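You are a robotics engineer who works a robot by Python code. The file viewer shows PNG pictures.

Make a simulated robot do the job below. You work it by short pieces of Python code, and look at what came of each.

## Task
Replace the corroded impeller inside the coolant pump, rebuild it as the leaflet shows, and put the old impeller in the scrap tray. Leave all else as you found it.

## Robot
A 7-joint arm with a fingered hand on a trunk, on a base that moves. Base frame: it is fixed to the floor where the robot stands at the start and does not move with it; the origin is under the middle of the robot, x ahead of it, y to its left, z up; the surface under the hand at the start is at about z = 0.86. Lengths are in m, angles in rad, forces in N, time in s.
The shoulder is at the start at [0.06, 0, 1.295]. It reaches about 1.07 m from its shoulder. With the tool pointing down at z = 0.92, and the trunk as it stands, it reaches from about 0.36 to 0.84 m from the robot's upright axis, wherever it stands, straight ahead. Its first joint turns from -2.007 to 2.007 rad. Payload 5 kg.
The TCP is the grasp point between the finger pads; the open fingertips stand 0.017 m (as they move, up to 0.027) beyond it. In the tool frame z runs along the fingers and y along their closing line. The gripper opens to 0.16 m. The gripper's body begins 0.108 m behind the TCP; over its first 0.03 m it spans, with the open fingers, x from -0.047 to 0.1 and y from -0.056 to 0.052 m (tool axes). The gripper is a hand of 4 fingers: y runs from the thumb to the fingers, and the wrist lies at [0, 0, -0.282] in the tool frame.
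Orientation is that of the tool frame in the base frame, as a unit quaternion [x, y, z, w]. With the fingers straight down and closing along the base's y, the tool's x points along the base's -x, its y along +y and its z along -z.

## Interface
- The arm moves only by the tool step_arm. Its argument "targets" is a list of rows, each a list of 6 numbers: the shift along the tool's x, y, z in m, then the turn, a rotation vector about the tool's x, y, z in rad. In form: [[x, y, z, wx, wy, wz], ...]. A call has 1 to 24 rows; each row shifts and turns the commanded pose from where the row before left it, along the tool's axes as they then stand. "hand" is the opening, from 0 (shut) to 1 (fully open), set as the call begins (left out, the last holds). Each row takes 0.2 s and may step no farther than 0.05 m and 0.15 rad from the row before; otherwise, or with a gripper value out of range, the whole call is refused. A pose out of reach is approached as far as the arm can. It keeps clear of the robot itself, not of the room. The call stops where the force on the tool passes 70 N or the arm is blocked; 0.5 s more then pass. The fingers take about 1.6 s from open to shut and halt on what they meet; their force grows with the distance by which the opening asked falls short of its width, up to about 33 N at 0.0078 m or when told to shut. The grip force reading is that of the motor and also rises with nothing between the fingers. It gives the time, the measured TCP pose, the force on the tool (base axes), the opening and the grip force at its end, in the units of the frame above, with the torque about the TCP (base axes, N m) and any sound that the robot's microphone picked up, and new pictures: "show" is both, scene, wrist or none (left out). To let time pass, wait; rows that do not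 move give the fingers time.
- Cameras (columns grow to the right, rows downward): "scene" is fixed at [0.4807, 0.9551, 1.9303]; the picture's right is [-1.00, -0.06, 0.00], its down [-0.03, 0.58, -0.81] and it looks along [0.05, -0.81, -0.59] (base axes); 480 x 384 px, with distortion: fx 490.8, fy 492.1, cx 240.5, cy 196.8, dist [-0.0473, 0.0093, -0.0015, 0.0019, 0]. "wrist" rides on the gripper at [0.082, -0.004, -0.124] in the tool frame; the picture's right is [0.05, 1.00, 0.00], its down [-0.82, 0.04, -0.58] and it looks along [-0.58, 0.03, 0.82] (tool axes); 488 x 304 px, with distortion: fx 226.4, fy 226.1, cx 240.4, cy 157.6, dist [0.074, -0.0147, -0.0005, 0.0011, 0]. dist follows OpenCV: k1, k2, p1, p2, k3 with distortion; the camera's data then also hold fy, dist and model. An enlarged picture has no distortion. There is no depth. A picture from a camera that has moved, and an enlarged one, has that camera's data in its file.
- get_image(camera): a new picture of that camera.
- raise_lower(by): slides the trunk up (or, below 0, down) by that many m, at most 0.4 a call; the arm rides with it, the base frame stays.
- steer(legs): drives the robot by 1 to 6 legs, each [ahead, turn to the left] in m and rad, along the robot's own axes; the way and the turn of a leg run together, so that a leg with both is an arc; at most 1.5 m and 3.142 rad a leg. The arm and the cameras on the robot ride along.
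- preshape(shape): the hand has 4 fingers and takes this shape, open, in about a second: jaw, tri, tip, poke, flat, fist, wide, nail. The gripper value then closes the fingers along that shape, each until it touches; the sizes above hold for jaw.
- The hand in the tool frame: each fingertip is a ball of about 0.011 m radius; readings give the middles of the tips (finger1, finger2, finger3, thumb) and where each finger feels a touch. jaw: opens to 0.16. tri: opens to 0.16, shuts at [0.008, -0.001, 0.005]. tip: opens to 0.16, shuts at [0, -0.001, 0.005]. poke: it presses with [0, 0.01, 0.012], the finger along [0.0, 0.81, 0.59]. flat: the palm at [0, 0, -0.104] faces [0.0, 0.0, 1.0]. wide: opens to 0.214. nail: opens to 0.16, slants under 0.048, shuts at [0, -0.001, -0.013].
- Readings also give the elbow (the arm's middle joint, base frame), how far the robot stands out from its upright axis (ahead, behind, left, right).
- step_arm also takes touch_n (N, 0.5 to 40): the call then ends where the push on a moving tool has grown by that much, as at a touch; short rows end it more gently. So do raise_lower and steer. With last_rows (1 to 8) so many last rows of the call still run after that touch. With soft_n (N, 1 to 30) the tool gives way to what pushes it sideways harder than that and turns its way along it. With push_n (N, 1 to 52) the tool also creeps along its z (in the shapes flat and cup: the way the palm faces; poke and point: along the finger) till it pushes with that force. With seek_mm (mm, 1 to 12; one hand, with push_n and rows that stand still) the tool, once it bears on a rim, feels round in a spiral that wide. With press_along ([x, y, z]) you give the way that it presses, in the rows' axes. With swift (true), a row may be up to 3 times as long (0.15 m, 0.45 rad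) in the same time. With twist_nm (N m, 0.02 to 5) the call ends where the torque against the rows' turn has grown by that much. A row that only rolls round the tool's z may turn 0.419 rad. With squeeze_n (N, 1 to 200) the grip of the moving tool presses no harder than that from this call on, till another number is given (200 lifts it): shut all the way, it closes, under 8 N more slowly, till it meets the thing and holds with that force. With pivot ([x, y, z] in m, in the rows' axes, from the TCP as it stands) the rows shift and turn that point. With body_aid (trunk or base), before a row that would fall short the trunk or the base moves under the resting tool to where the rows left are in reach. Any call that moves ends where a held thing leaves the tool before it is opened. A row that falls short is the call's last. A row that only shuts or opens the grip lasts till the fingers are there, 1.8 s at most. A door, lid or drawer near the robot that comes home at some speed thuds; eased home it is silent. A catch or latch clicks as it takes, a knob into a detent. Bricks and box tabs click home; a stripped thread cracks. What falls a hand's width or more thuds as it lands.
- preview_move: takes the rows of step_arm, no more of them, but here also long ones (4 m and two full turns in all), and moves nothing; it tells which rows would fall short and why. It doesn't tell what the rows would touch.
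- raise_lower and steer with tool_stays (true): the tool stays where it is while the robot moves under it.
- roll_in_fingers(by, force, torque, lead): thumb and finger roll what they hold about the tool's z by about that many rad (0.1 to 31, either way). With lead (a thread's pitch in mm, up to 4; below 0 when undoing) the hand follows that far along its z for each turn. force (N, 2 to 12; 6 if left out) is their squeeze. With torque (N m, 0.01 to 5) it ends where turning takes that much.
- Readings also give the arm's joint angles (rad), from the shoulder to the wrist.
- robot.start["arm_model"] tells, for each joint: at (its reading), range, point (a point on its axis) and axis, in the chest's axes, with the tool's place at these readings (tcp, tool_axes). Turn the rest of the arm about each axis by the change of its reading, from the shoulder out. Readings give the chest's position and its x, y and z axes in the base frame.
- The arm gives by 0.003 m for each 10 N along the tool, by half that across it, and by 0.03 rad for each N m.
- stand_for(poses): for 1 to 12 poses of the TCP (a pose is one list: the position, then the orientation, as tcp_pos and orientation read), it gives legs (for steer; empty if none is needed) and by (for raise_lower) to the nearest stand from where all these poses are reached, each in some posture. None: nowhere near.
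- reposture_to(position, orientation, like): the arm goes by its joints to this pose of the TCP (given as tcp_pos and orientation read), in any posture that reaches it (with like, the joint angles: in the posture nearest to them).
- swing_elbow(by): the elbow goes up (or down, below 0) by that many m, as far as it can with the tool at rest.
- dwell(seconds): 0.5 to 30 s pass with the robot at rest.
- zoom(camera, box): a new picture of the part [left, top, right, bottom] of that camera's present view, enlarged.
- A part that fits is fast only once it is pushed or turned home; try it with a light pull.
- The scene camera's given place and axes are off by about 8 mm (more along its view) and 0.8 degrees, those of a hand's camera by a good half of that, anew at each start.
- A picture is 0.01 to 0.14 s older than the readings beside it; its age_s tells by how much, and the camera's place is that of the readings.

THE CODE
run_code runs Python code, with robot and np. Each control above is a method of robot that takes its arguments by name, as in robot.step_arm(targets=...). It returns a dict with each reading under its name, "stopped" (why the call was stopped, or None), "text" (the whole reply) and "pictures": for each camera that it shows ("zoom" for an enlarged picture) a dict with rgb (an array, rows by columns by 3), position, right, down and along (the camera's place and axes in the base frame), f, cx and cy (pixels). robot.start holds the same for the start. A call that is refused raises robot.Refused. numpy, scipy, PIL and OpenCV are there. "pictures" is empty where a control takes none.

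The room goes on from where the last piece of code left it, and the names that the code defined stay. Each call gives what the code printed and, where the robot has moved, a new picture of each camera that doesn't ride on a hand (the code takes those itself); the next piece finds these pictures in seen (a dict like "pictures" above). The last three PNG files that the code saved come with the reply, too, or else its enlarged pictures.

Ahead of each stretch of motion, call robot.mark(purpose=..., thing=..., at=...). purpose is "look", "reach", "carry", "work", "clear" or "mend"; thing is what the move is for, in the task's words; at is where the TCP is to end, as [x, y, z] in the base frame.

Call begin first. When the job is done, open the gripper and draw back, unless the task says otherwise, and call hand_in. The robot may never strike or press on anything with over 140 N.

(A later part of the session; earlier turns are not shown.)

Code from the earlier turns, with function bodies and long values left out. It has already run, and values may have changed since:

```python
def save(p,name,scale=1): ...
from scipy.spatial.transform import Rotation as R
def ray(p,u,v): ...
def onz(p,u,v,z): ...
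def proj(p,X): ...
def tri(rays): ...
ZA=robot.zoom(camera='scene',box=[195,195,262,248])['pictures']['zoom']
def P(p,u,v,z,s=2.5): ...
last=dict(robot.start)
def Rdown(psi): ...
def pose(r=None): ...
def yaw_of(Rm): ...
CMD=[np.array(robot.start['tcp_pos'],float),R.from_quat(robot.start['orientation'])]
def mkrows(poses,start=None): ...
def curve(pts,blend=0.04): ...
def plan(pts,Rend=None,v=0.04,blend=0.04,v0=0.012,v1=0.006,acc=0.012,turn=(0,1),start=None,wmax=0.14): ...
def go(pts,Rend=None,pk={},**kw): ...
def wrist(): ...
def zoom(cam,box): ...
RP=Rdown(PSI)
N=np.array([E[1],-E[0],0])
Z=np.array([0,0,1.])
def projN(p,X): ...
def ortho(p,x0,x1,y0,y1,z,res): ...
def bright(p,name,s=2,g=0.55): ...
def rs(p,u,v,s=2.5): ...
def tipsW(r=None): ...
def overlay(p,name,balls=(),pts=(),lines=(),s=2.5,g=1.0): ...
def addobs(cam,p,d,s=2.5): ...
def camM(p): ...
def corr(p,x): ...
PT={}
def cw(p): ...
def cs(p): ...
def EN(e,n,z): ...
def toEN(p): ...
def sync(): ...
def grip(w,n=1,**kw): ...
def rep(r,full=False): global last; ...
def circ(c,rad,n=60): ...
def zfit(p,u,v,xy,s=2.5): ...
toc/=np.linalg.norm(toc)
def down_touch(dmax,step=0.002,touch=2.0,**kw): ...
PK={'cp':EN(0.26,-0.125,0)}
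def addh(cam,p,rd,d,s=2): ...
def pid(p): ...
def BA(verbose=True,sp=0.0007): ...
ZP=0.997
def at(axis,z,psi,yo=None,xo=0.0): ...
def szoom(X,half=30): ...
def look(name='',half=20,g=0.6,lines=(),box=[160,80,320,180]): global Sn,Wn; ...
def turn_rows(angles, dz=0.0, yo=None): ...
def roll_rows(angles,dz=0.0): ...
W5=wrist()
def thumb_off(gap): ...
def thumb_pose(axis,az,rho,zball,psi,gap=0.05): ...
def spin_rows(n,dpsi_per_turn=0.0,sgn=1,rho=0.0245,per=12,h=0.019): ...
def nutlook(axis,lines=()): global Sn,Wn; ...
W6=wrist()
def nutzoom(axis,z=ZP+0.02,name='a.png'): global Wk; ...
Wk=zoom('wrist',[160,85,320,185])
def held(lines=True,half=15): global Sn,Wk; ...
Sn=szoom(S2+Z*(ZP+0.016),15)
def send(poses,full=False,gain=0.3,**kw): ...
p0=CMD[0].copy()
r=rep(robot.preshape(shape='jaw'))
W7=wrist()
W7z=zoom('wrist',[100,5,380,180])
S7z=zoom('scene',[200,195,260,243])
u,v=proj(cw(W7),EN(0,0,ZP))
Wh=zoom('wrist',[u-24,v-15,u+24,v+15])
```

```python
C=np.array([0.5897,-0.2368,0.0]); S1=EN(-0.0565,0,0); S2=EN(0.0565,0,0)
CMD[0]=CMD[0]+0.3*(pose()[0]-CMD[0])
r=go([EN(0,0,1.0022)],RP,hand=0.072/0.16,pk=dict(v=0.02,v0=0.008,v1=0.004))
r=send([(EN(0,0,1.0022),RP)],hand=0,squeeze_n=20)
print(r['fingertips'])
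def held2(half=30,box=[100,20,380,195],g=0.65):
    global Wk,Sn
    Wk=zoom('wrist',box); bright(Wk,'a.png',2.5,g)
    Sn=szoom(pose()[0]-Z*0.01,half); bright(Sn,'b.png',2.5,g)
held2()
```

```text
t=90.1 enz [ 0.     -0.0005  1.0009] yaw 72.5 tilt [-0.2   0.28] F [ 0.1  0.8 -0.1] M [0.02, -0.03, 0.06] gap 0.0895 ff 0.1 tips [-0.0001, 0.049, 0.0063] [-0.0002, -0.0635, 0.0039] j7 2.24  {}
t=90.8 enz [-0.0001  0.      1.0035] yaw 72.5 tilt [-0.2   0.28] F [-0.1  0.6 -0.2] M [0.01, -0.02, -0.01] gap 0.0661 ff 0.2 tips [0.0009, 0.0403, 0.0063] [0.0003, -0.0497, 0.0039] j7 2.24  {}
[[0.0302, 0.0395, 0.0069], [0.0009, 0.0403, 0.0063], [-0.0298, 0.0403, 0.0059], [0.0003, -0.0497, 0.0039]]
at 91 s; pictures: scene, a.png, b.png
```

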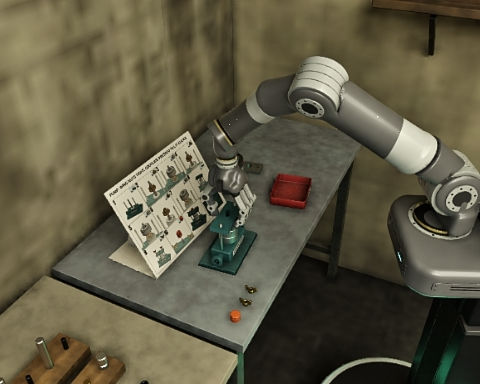

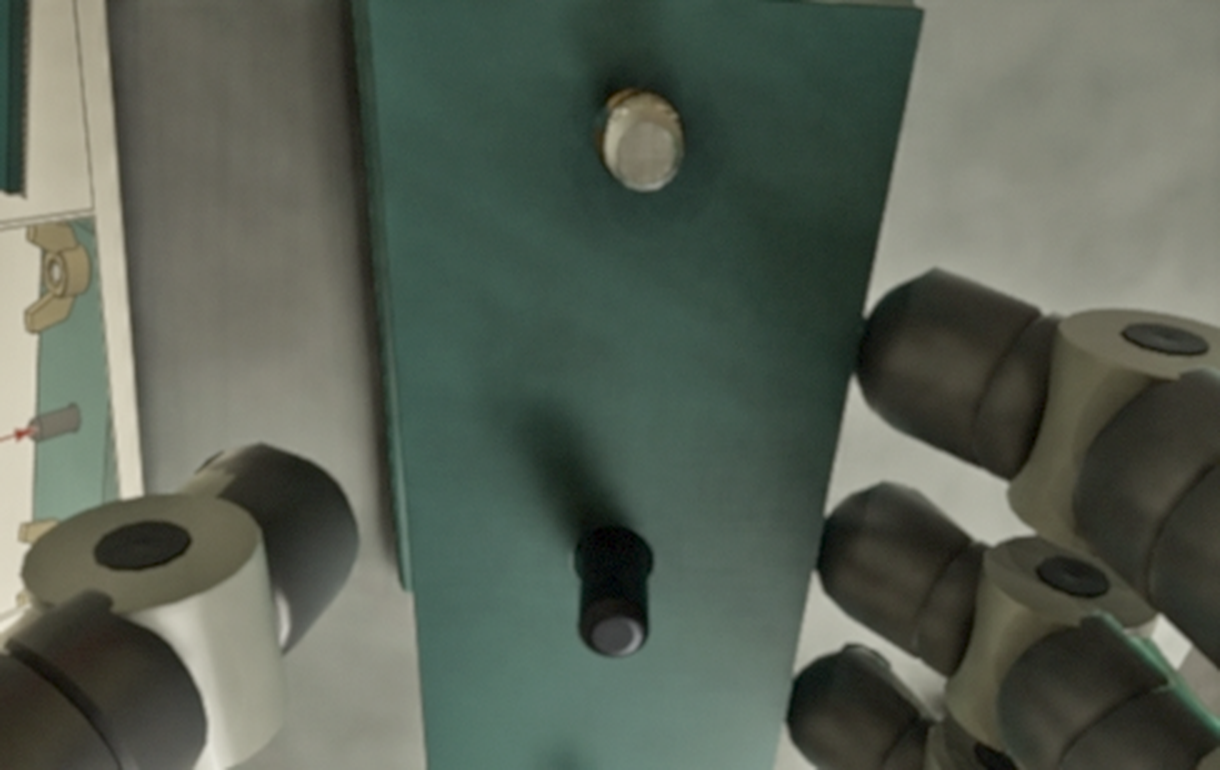

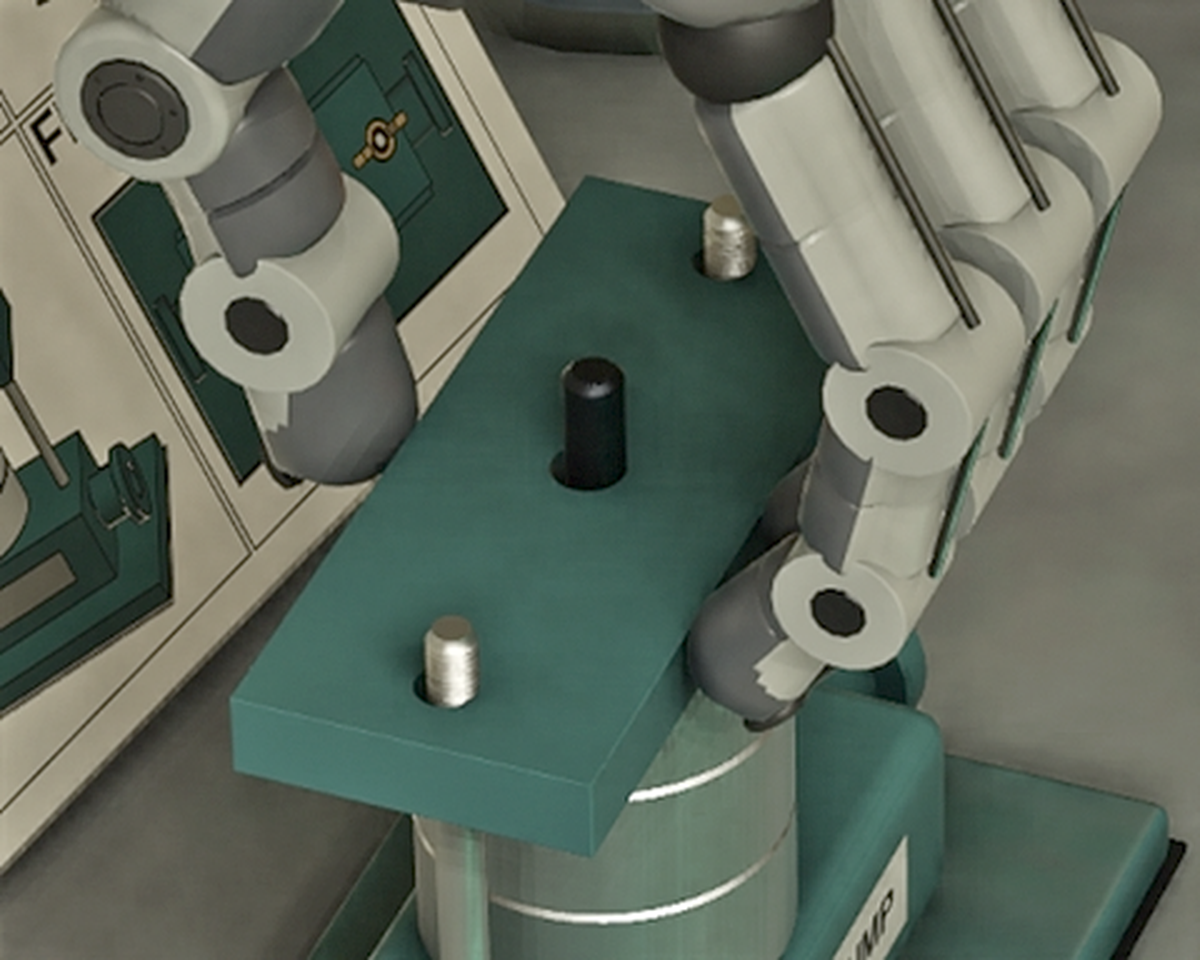

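```python
r=grip(0,2)
print(r['fingertips'])
held2()
```

```text
t=92.1 enz [0.     0.     1.0034] yaw 72.5 tilt [-0.23  0.12] F [ 0.6  0.3 -0. ] M [0.01, 0.05, 0.03] gap 0.0525 ff 19.5 tips [0.0002, 0.0365, 0.0056] [-0.0002, -0.0389, 0.0039] j7 2.24  {'touch': [[0.0304, 0.0286, 0.006], [-0.0004, 0.0276, 0.0055], [-0.0299, 0.0279, 0.006], [0.0, -0.03, 0.0042]]}
[[0.03, 0.037, 0.0054], [0.0002, 0.0365, 0.0056], [-0.0307, 0.0353, 0.0055], [-0.0002, -0.0389, 0.0039]]
at 92 s; pictures: scene, a.png, b.png
```

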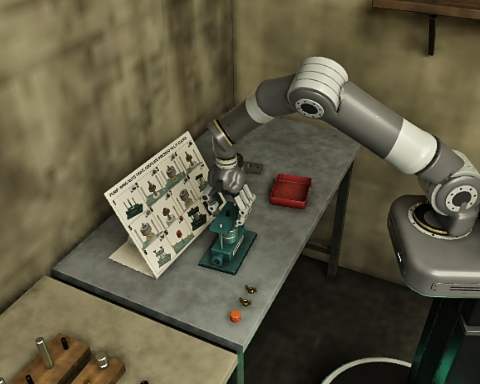

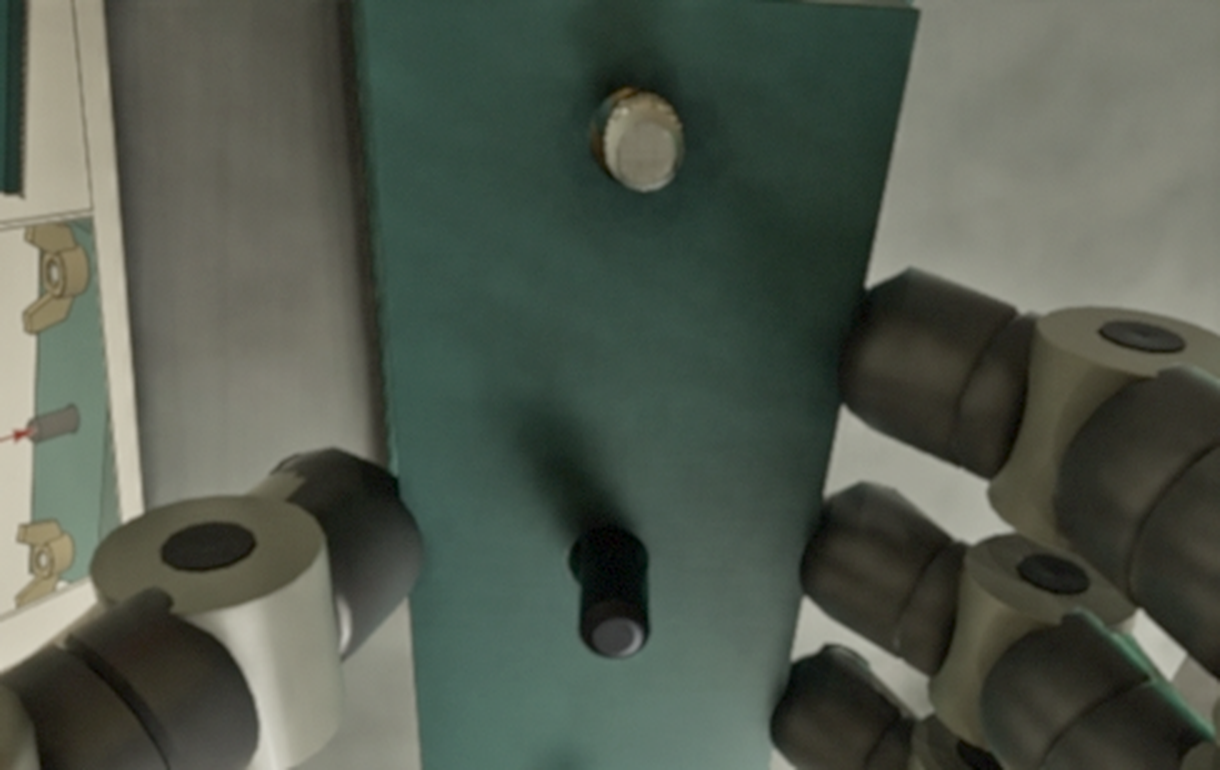

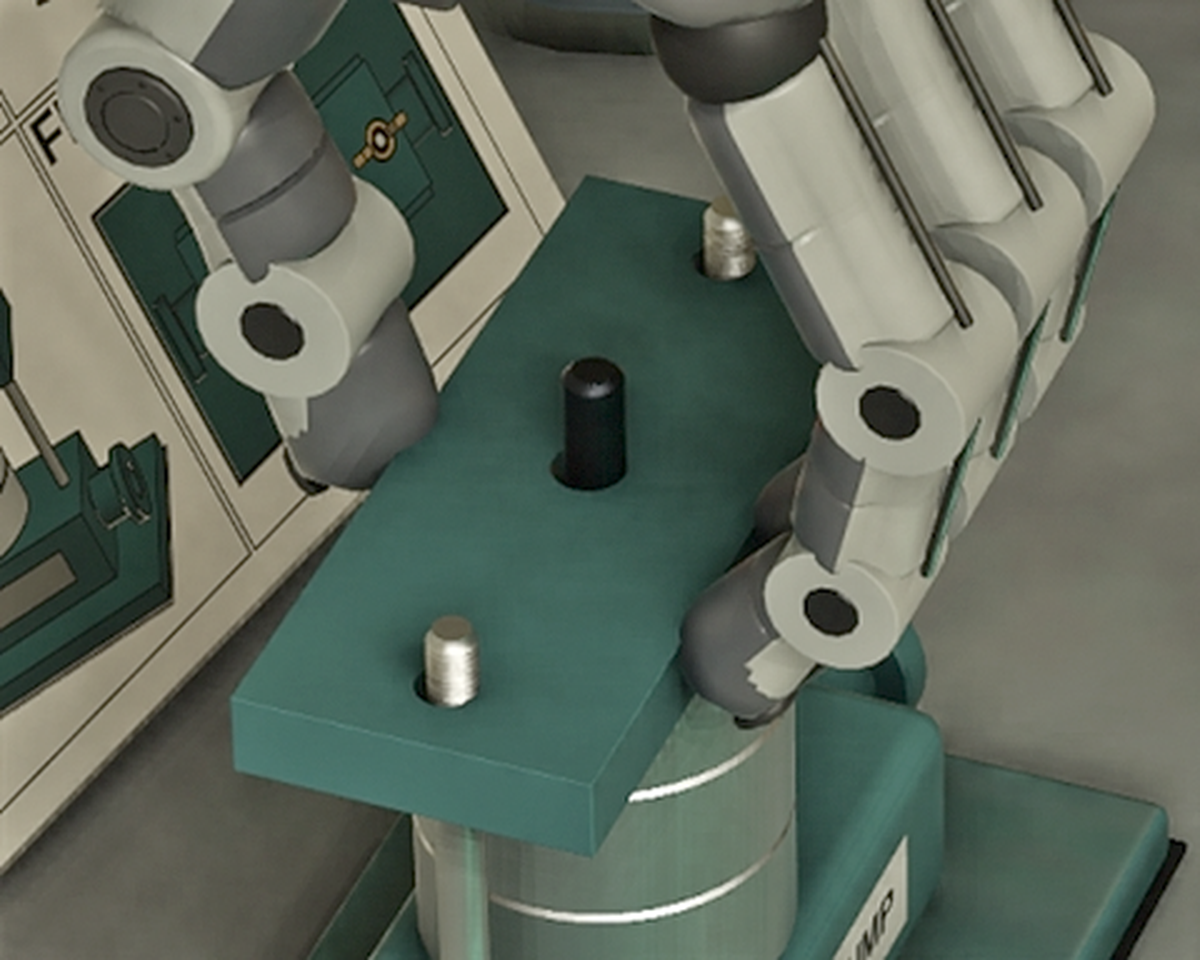

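```python
G_pl=dict(last); W_pl_on=Wk; S_pl_on=Sn
robot.mark(purpose='carry',thing='top plate',at=list(EN(0.215,0.02,0.878)))
p0=CMD[0].copy()
r=send([(p0+Z*d-N*0.0009,RP) for d in np.cumsum([0.002,0.004,0.006,0.008,0.008,0.008,0.006])])
held2(); W_pl_up=Wk; S_pl_up=Sn; G_pl_up=dict(last)
```

```text
t=93.8 enz [-0.0004  0.0001  1.0454] yaw 72.5 tilt [-0.2   0.28] F [ 0.1 -0.1 -7.9] M [-0.01, -0.01, -0.04] gap 0.052 ff 20.2 tips [0.0002, 0.0363, 0.0067] [-0.0002, -0.0389, 0.0039] j7 2.27  {'touch': [[0.0304, 0.0282, 0.007], [0.0002, 0.0287, 0.0067], [-0.0304, 0.0282, 0.0055], [-0.0005, -0.0297, 0.0035]]}
at 94 s; pictures: scene, a.png, b.png
```

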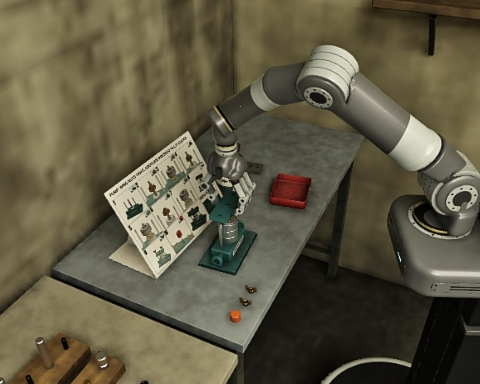

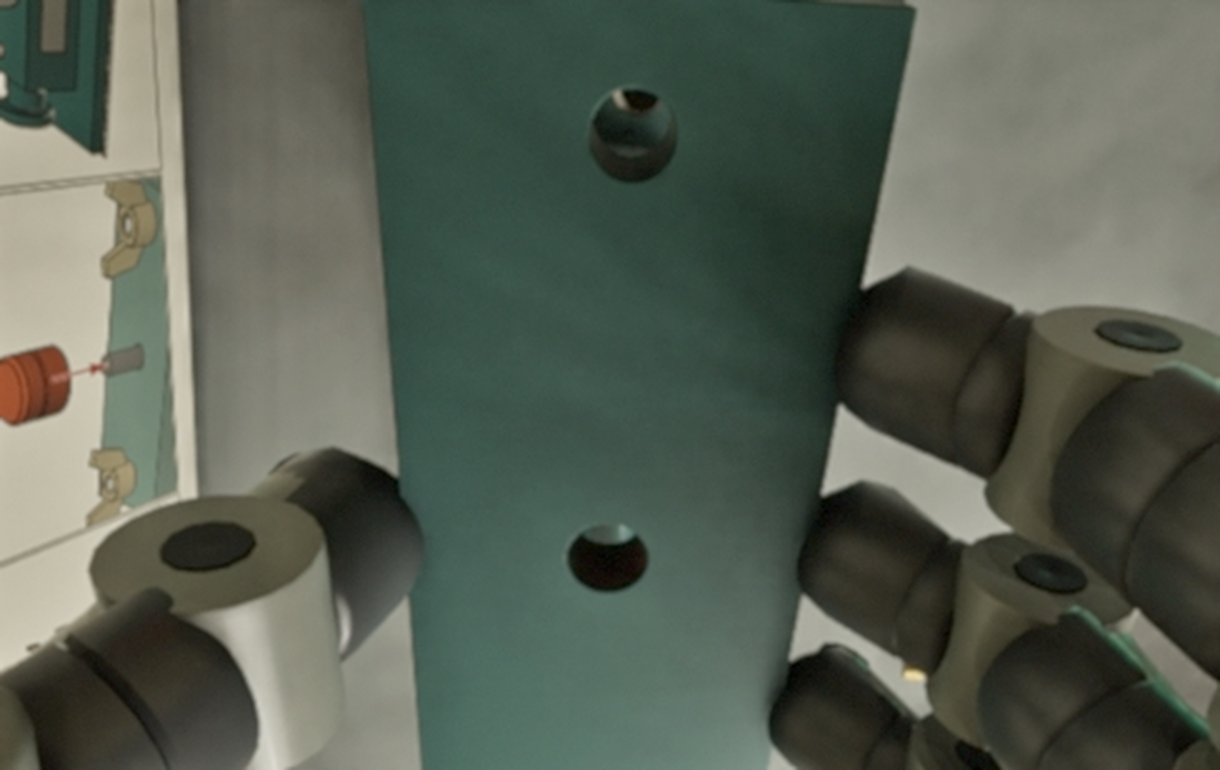

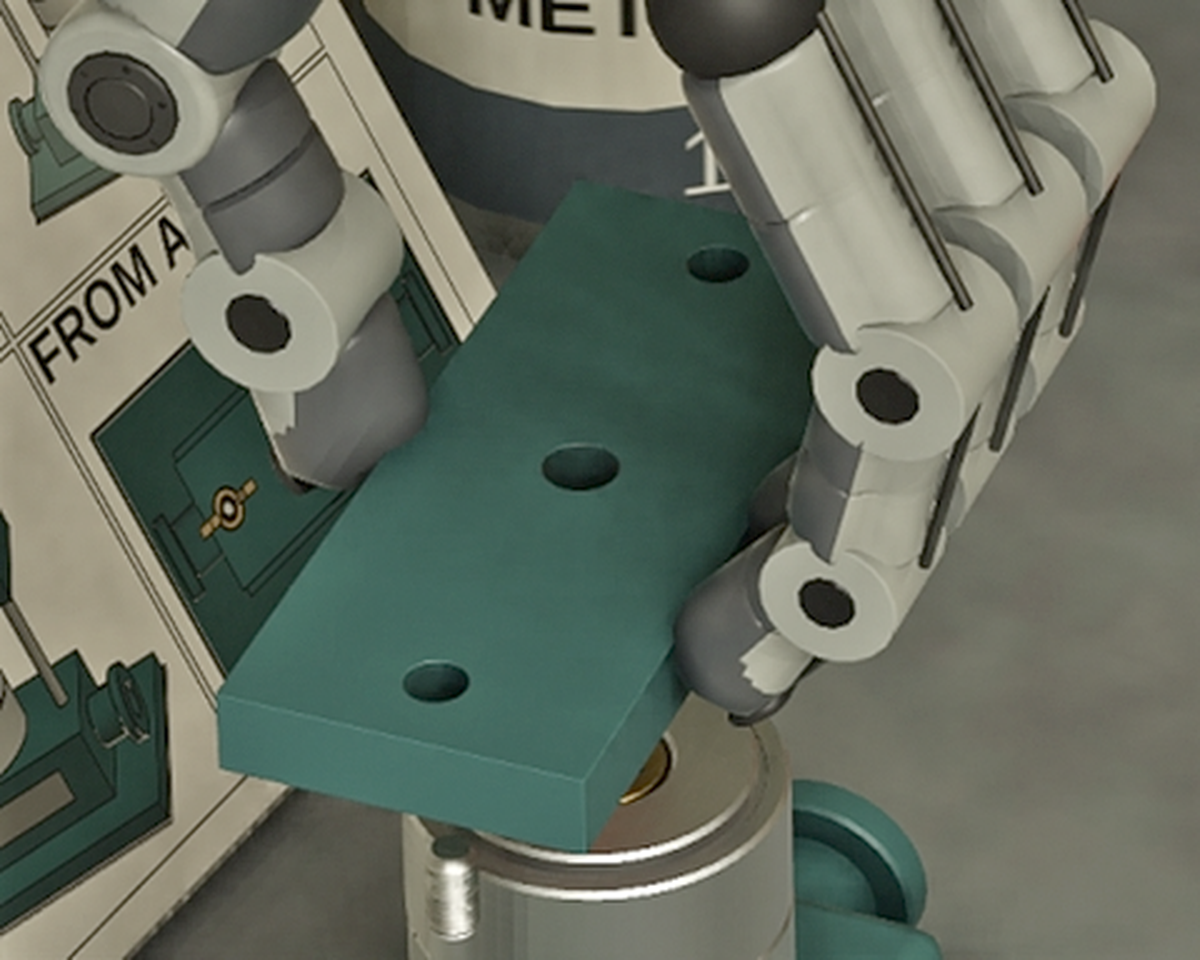

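```python
PK['pl']=EN(0.215,0.02,0)
r=go([EN(0.08,0.008,1.06),PK['pl']+Z*1.05,PK['pl']+Z*0.885],RP,pk=dict(blend=[0.03,0.06],v=0.035,v1=0.005,acc=0.008))
r=down_touch(0.0105,step=0.0015,touch=5)
held2()
```

```text
t=96.9 enz [0.2147 0.0212 0.8853] yaw 72.3 tilt [ 0.16 -0.02] F [ 0.8  1.2 -8.4] M [0.0, 0.01, -0.03] gap 0.0521 ff 20.2 tips [0.0002, 0.0363, 0.0067] [-0.0002, -0.0389, 0.0039] j7 2.61  {'touch': [[0.0303, 0.0276, 0.0067], [0.0006, 0.0282, 0.0073], [-0.0294, 0.0283, 0.0058], [-0.0003, -0.0298, 0.0049]]}
t=98.7 enz [0.2145 0.0212 0.8796] yaw 72.3 tilt [ 0.07 -0.09] F [-0.9  0.7 -7.4] M [-0.07, -0.01, 0.01] gap 0.0521 ff 19.4 tips [0.0002, 0.0363, 0.0067] [-0.0002, -0.0389, 0.0039] j7 2.61 STOP:stopped in row 6: the force on the tool changed by as much as was asked; the commanded pose now lies on the row's line, as far along as the tool got {'touch': [[0.0305, 0.0286, 0.0074], [0.0, 0.0281, 0.0069], [-0.0299, 0.0279, 0.006], [0.0, -0.0306, 0.0047]], 'stopped in row 6': "the force on the tool changed by as much as was asked; the commanded pose now lies on the row's line, as far along as the tool got"}
   >> stopped in row 6: the force on the tool changed by as much as was asked; the commanded pose now lies on the row's line, as far along as the tool got
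at 99 s; pictures: scene, a.png, b.png
```

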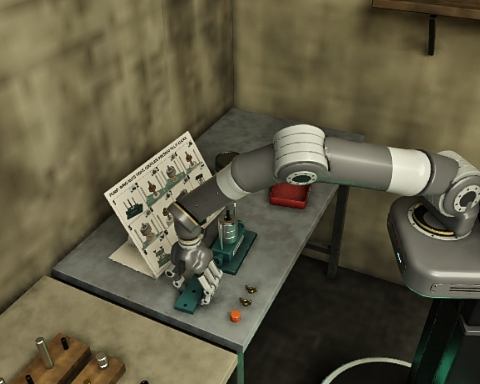

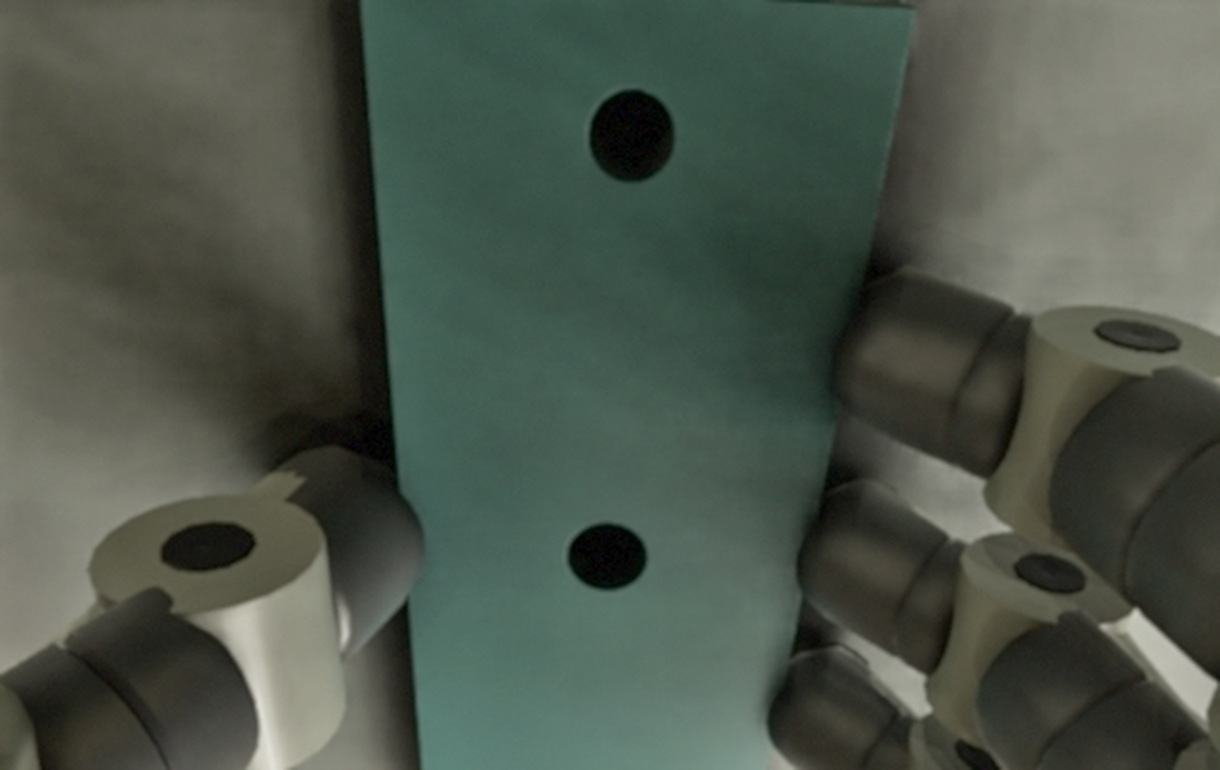

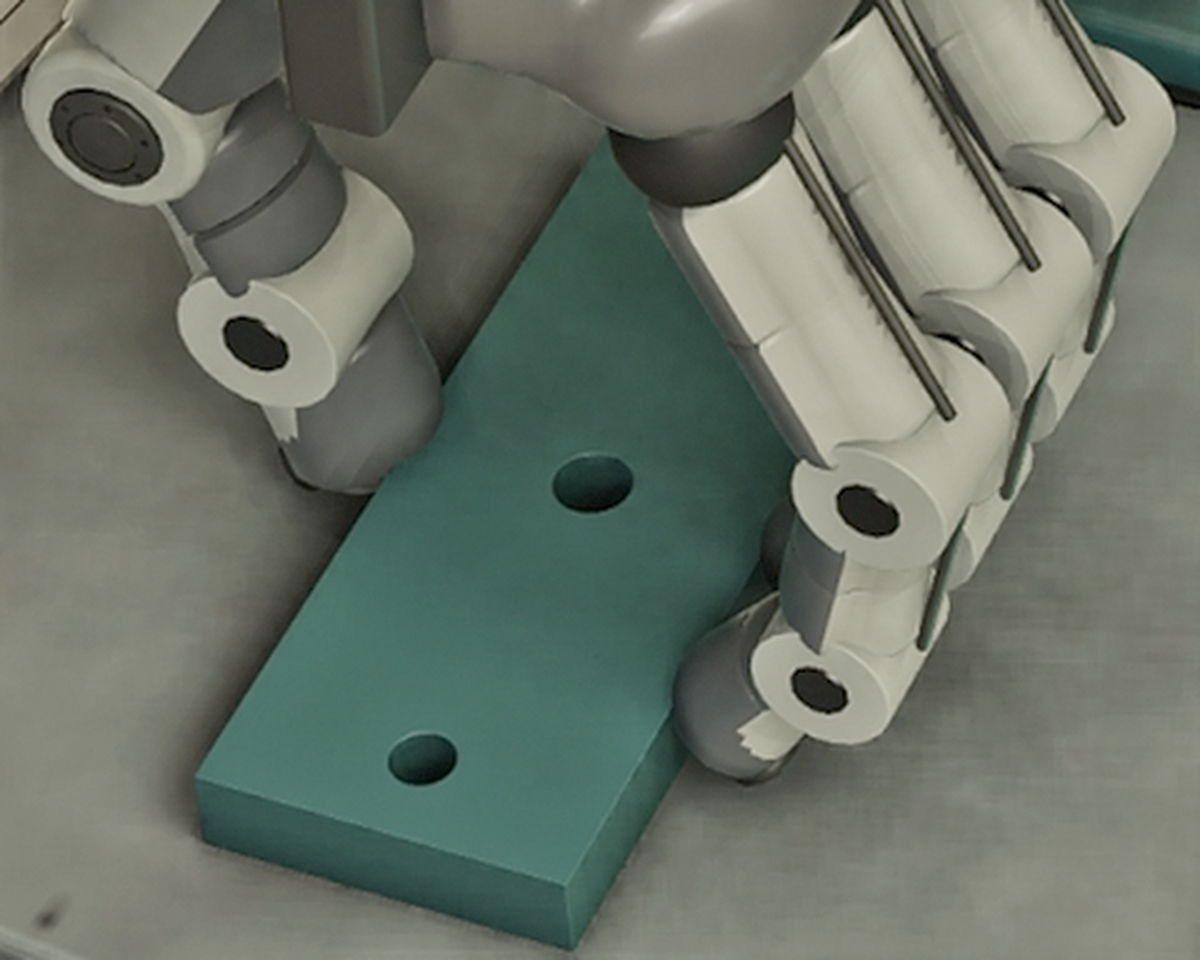

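```python
R_pl=dict(last)
robot.mark(purpose='clear',thing='top plate',at=list(CMD[0]+Z*0.08))
r=grip(0.076,2); print(r['fingertips'])
Wp_pl=zoom('wrist',[100,20,380,195]); bright(Wp_pl,'a.png',2.5,0.65)
S8=zoom('scene',[205,200,255,240]); bright(S8,'b.png',2.5,0.7)
q=cs(ZA); print('seams',[zfit(q,598,v,C+toc*0.0295) for v in (669,776,879)],'plate bottom',zfit(q,593,717,PT['C']))
```

```text
t=100.0 enz [0.2153 0.0205 0.879 ] yaw 72.3 tilt [ 0.16 -0.02] F [-0.1  0.3 -1.2] M [0.0, -0.02, -0.01] gap 0.0752 ff 0.0 tips [0.0003, 0.0486, 0.0071] [0.0004, -0.0496, 0.0043] j7 2.61  {}
[[0.0303, 0.0476, 0.0059], [0.0003, 0.0486, 0.0071], [-0.0298, 0.048, 0.0058], [0.0004, -0.0496, 0.0043]]
seams [np.float64(0.9551657583557539), np.float64(0.9311608199820326), np.float64(0.9076261833917685)] plate bottom 0.9837935983693933
at 100 s; pictures: scene, a.png, b.png
```

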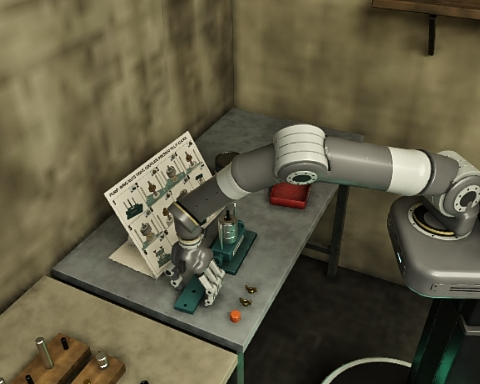

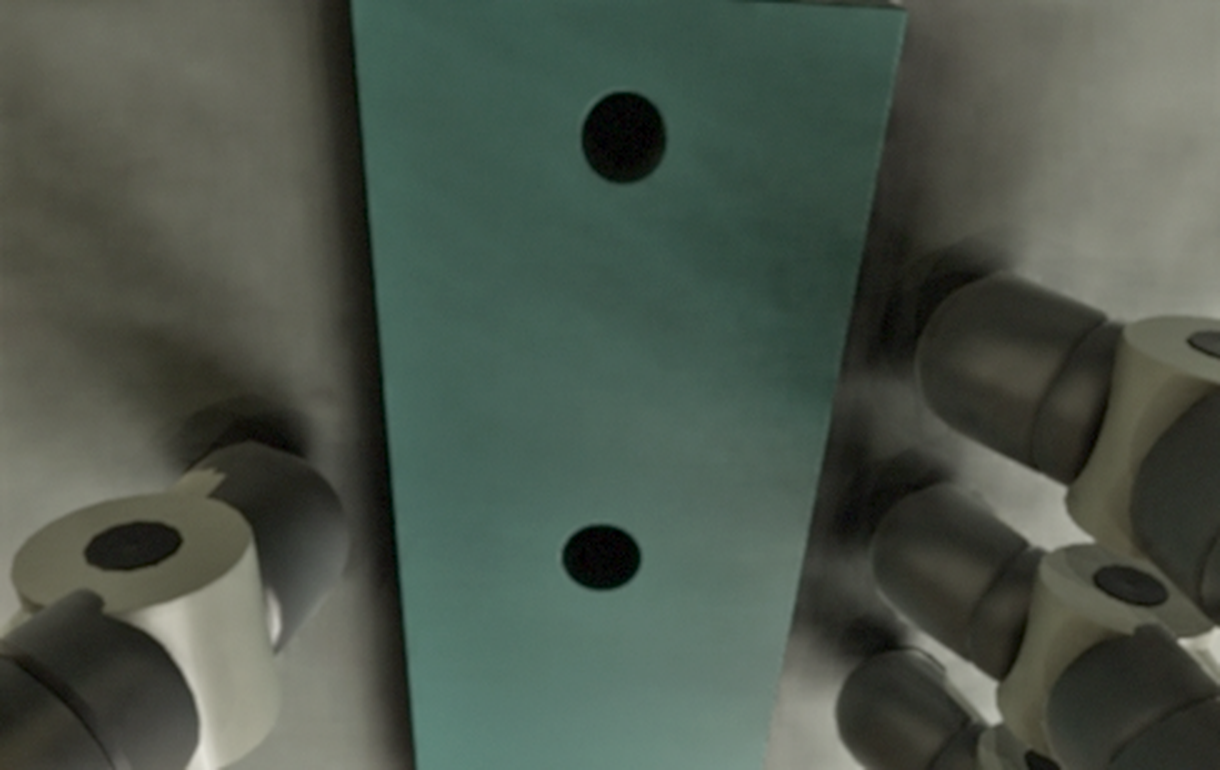

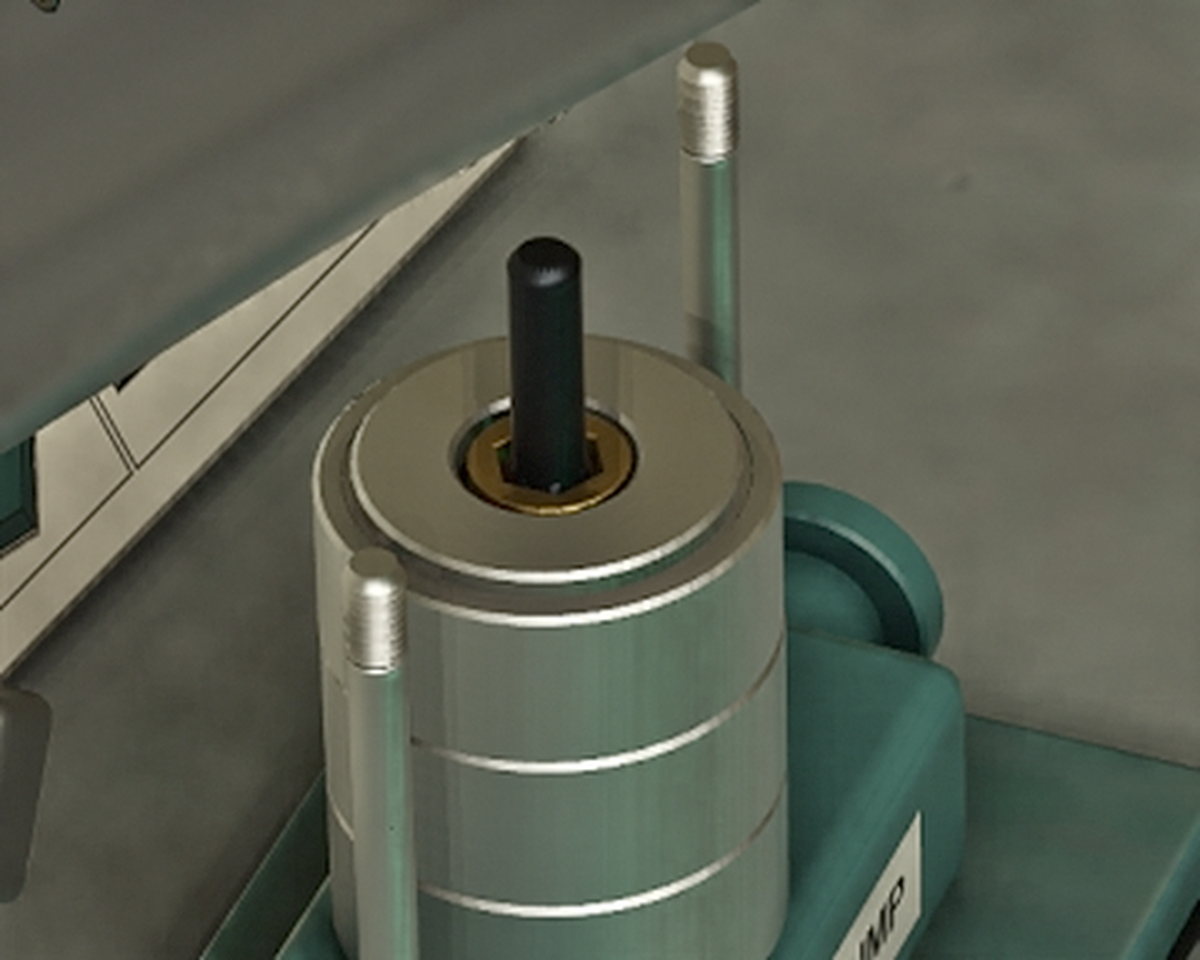

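```python
ZS=[0.9076,0.9314,0.9552]
robot.mark(purpose='reach',thing='top casing',at=list(EN(0,0,ZS[2]+0.0212)))
CMD[0]=CMD[0]+0.4*(pose()[0]-CMD[0]); p0=CMD[0].copy()
r=go([p0+Z*0.17,EN(0,0,1.065),EN(0,0,ZS[2]+0.0212)],RP,pk=dict(blend=[0.09,0.05],v1=0.004))
Wc0=zoom('wrist',[140,60,340,185]); bright(Wc0,'c.png',2.5,0.7)
r=grip(0,2,squeeze_n=14)
print(r['fingertips'])
held2()
```

```text
t=103.0 enz [ 0.0007 -0.0008  0.9768] yaw 72.5 tilt [-0.07  0.09] F [-0.1  0.3 -0.5] M [-0.03, 0.02, 0.02] gap 0.0753 ff 0.1 tips [0.0003, 0.0486, 0.0071] [0.0004, -0.0496, 0.0043] j7 2.24  {}
t=104.5 enz [ 0.001  -0.0006  0.9771] yaw 72.5 tilt [-0.14  0.19] F [-0.2 -0.1  0. ] M [0.0, -0.02, -0.06] gap 0.0508 ff 0.0 tips [0.0002, 0.0401, 0.0058] [-0.0001, -0.0424, 0.005] j7 2.24  {'touch': [None, None, None, [-0.0003, -0.0298, 0.0045]]}
[[0.03, 0.0294, 0.0074], [0.0002, 0.0401, 0.0058], [-0.0297, 0.0296, 0.0056], [-0.0001, -0.0424, 0.005]]
at 105 s; pictures: scene, c.png, a.png, b.png
```

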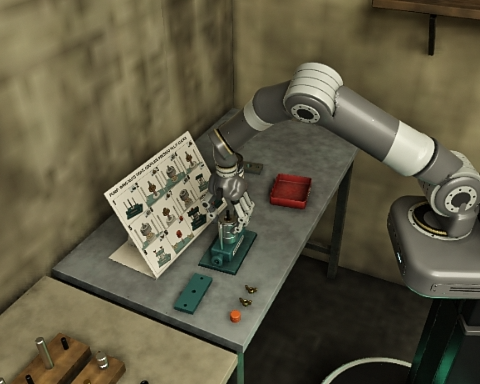

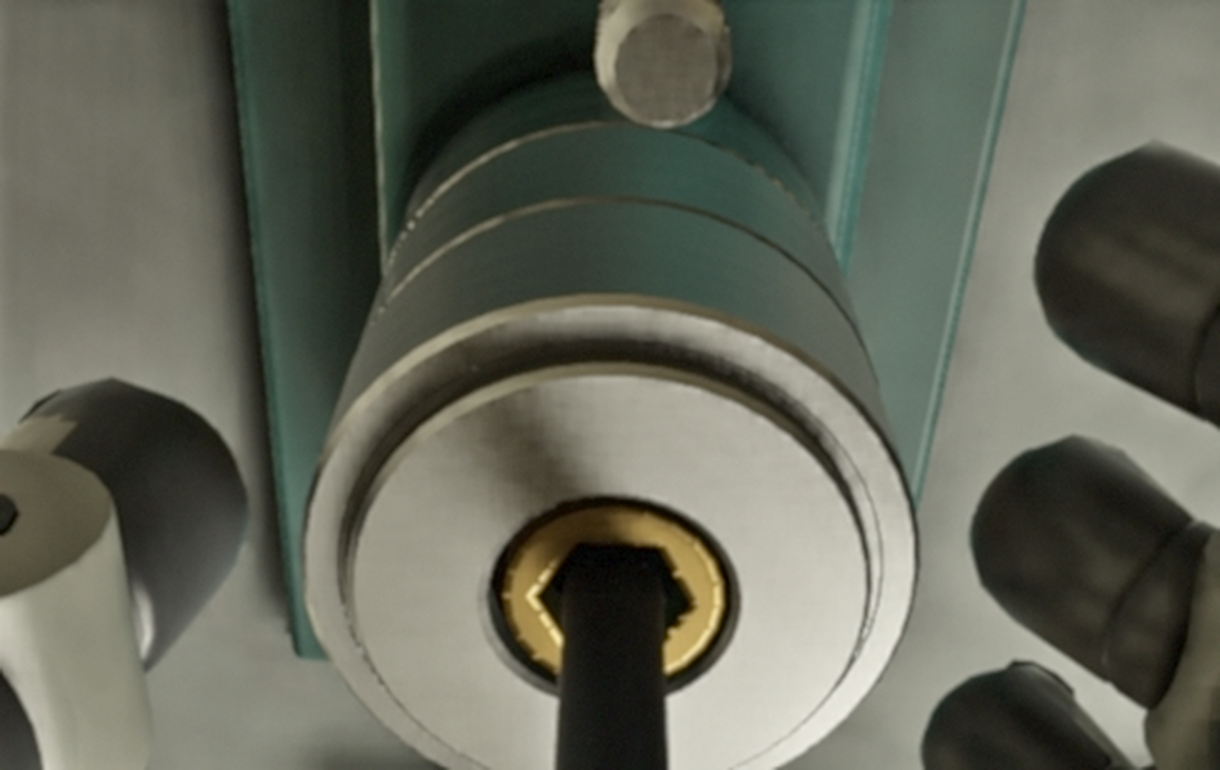

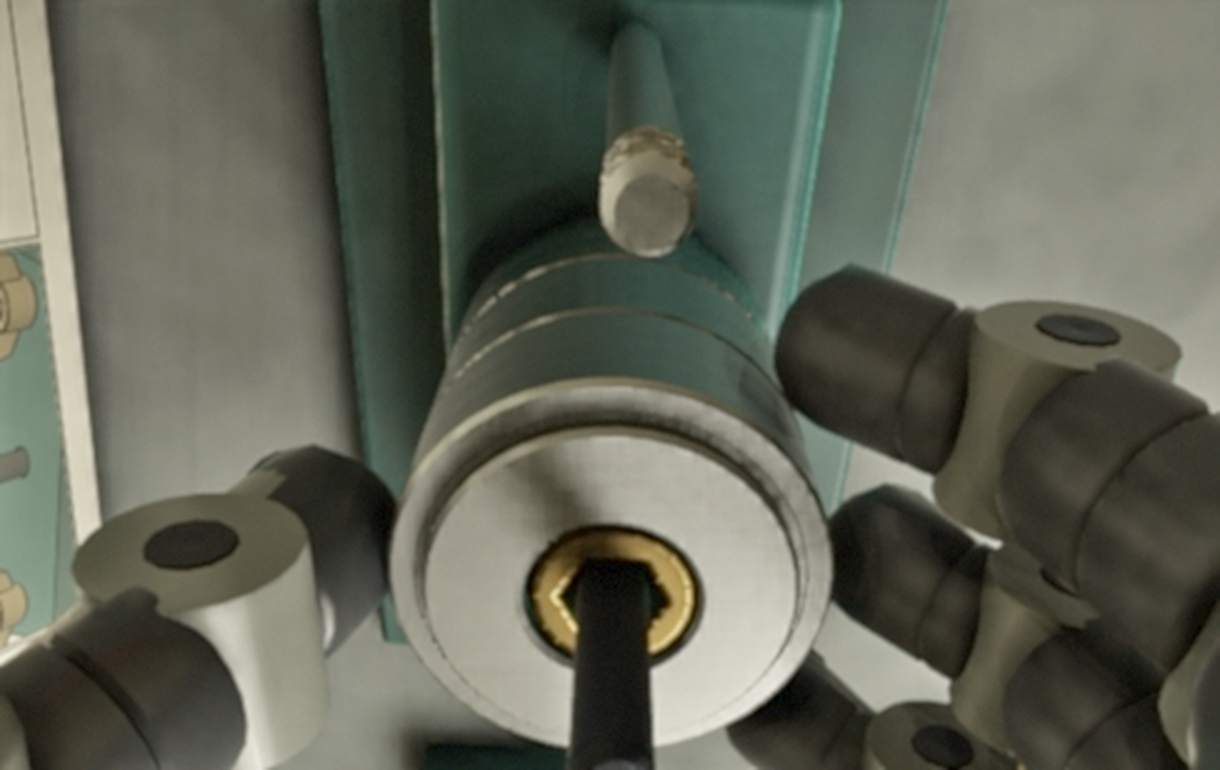

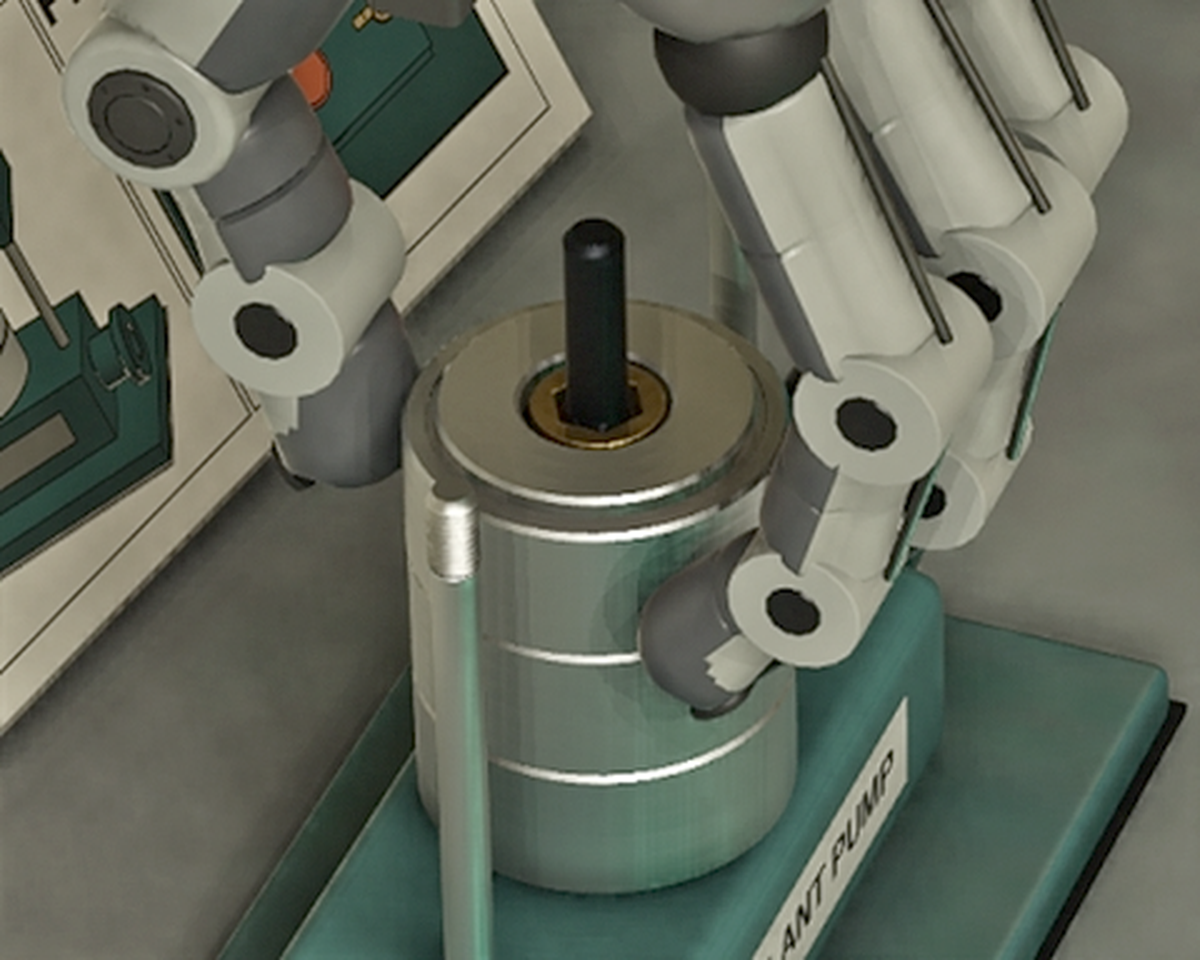

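```python
def close_wait(sq=None,need=4.0,n=3,maxit=4):
    kw={} if sq is None else dict(squeeze_n=sq)
    for i in range(maxit):
        r=grip(0,n if i==0 else 2,**kw)
        if r['finger_force']>=need: break
    return r
r=close_wait(need=8)
print(r['fingertips'])
G_c3=dict(last); W_c3_on=zoom('wrist',[100,20,380,195])
robot.mark(purpose='carry',thing='top casing',at=list(EN(0.08,-0.135,0.88)))
p0=CMD[0].copy()
r=send([(p0+Z*d,RP) for d in np.cumsum([0.002,0.004,0.007,0.01,0.013,0.014,0.013,0.009])])
held2(); W_c3_up=Wk; G_c3_up=dict(last)
S9=zoom('scene',[210,208,250,240]); bright(S9,'c.png',2.5,0.7)
```

```text
t=105.5 enz [ 0.001  -0.0006  0.9767] yaw 72.5 tilt [-0.07  0.09] F [-0.1  0.1  0. ] M [0.01, 0.01, -0.01] gap 0.0454 ff 14.6 tips [-0.0001, 0.0388, 0.0059] [-0.0001, -0.0407, 0.0035] j7 2.24  {'touch': [[0.0239, 0.0196, 0.0062], [0.0002, 0.0296, 0.0055], [-0.0229, 0.0181, 0.006], [-0.0004, -0.0302, 0.0038]]}
[[0.0297, 0.0228, 0.0064], [-0.0001, 0.0388, 0.0059], [-0.0299, 0.023, 0.0054], [-0.0001, -0.0407, 0.0035]]
t=107.5 enz [ 0.0005 -0.0003  1.0476] yaw 72.5 tilt [-0.14  0.19] F [-0.  -0.1 -2. ] M [0.01, 0.0, 0.0] gap 0.0454 ff 13.7 tips [-0.0001, 0.0388, 0.0059] [-0.0001, -0.0407, 0.0035] j7 2.26  {'touch': [[0.0234, 0.0182, 0.006], [-0.0003, 0.0301, 0.0061], [-0.0233, 0.0183, 0.0056], [0.0009, -0.0303, 0.0037]]}
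at 108 s; pictures: scene, a.png, b.png, c.png
```

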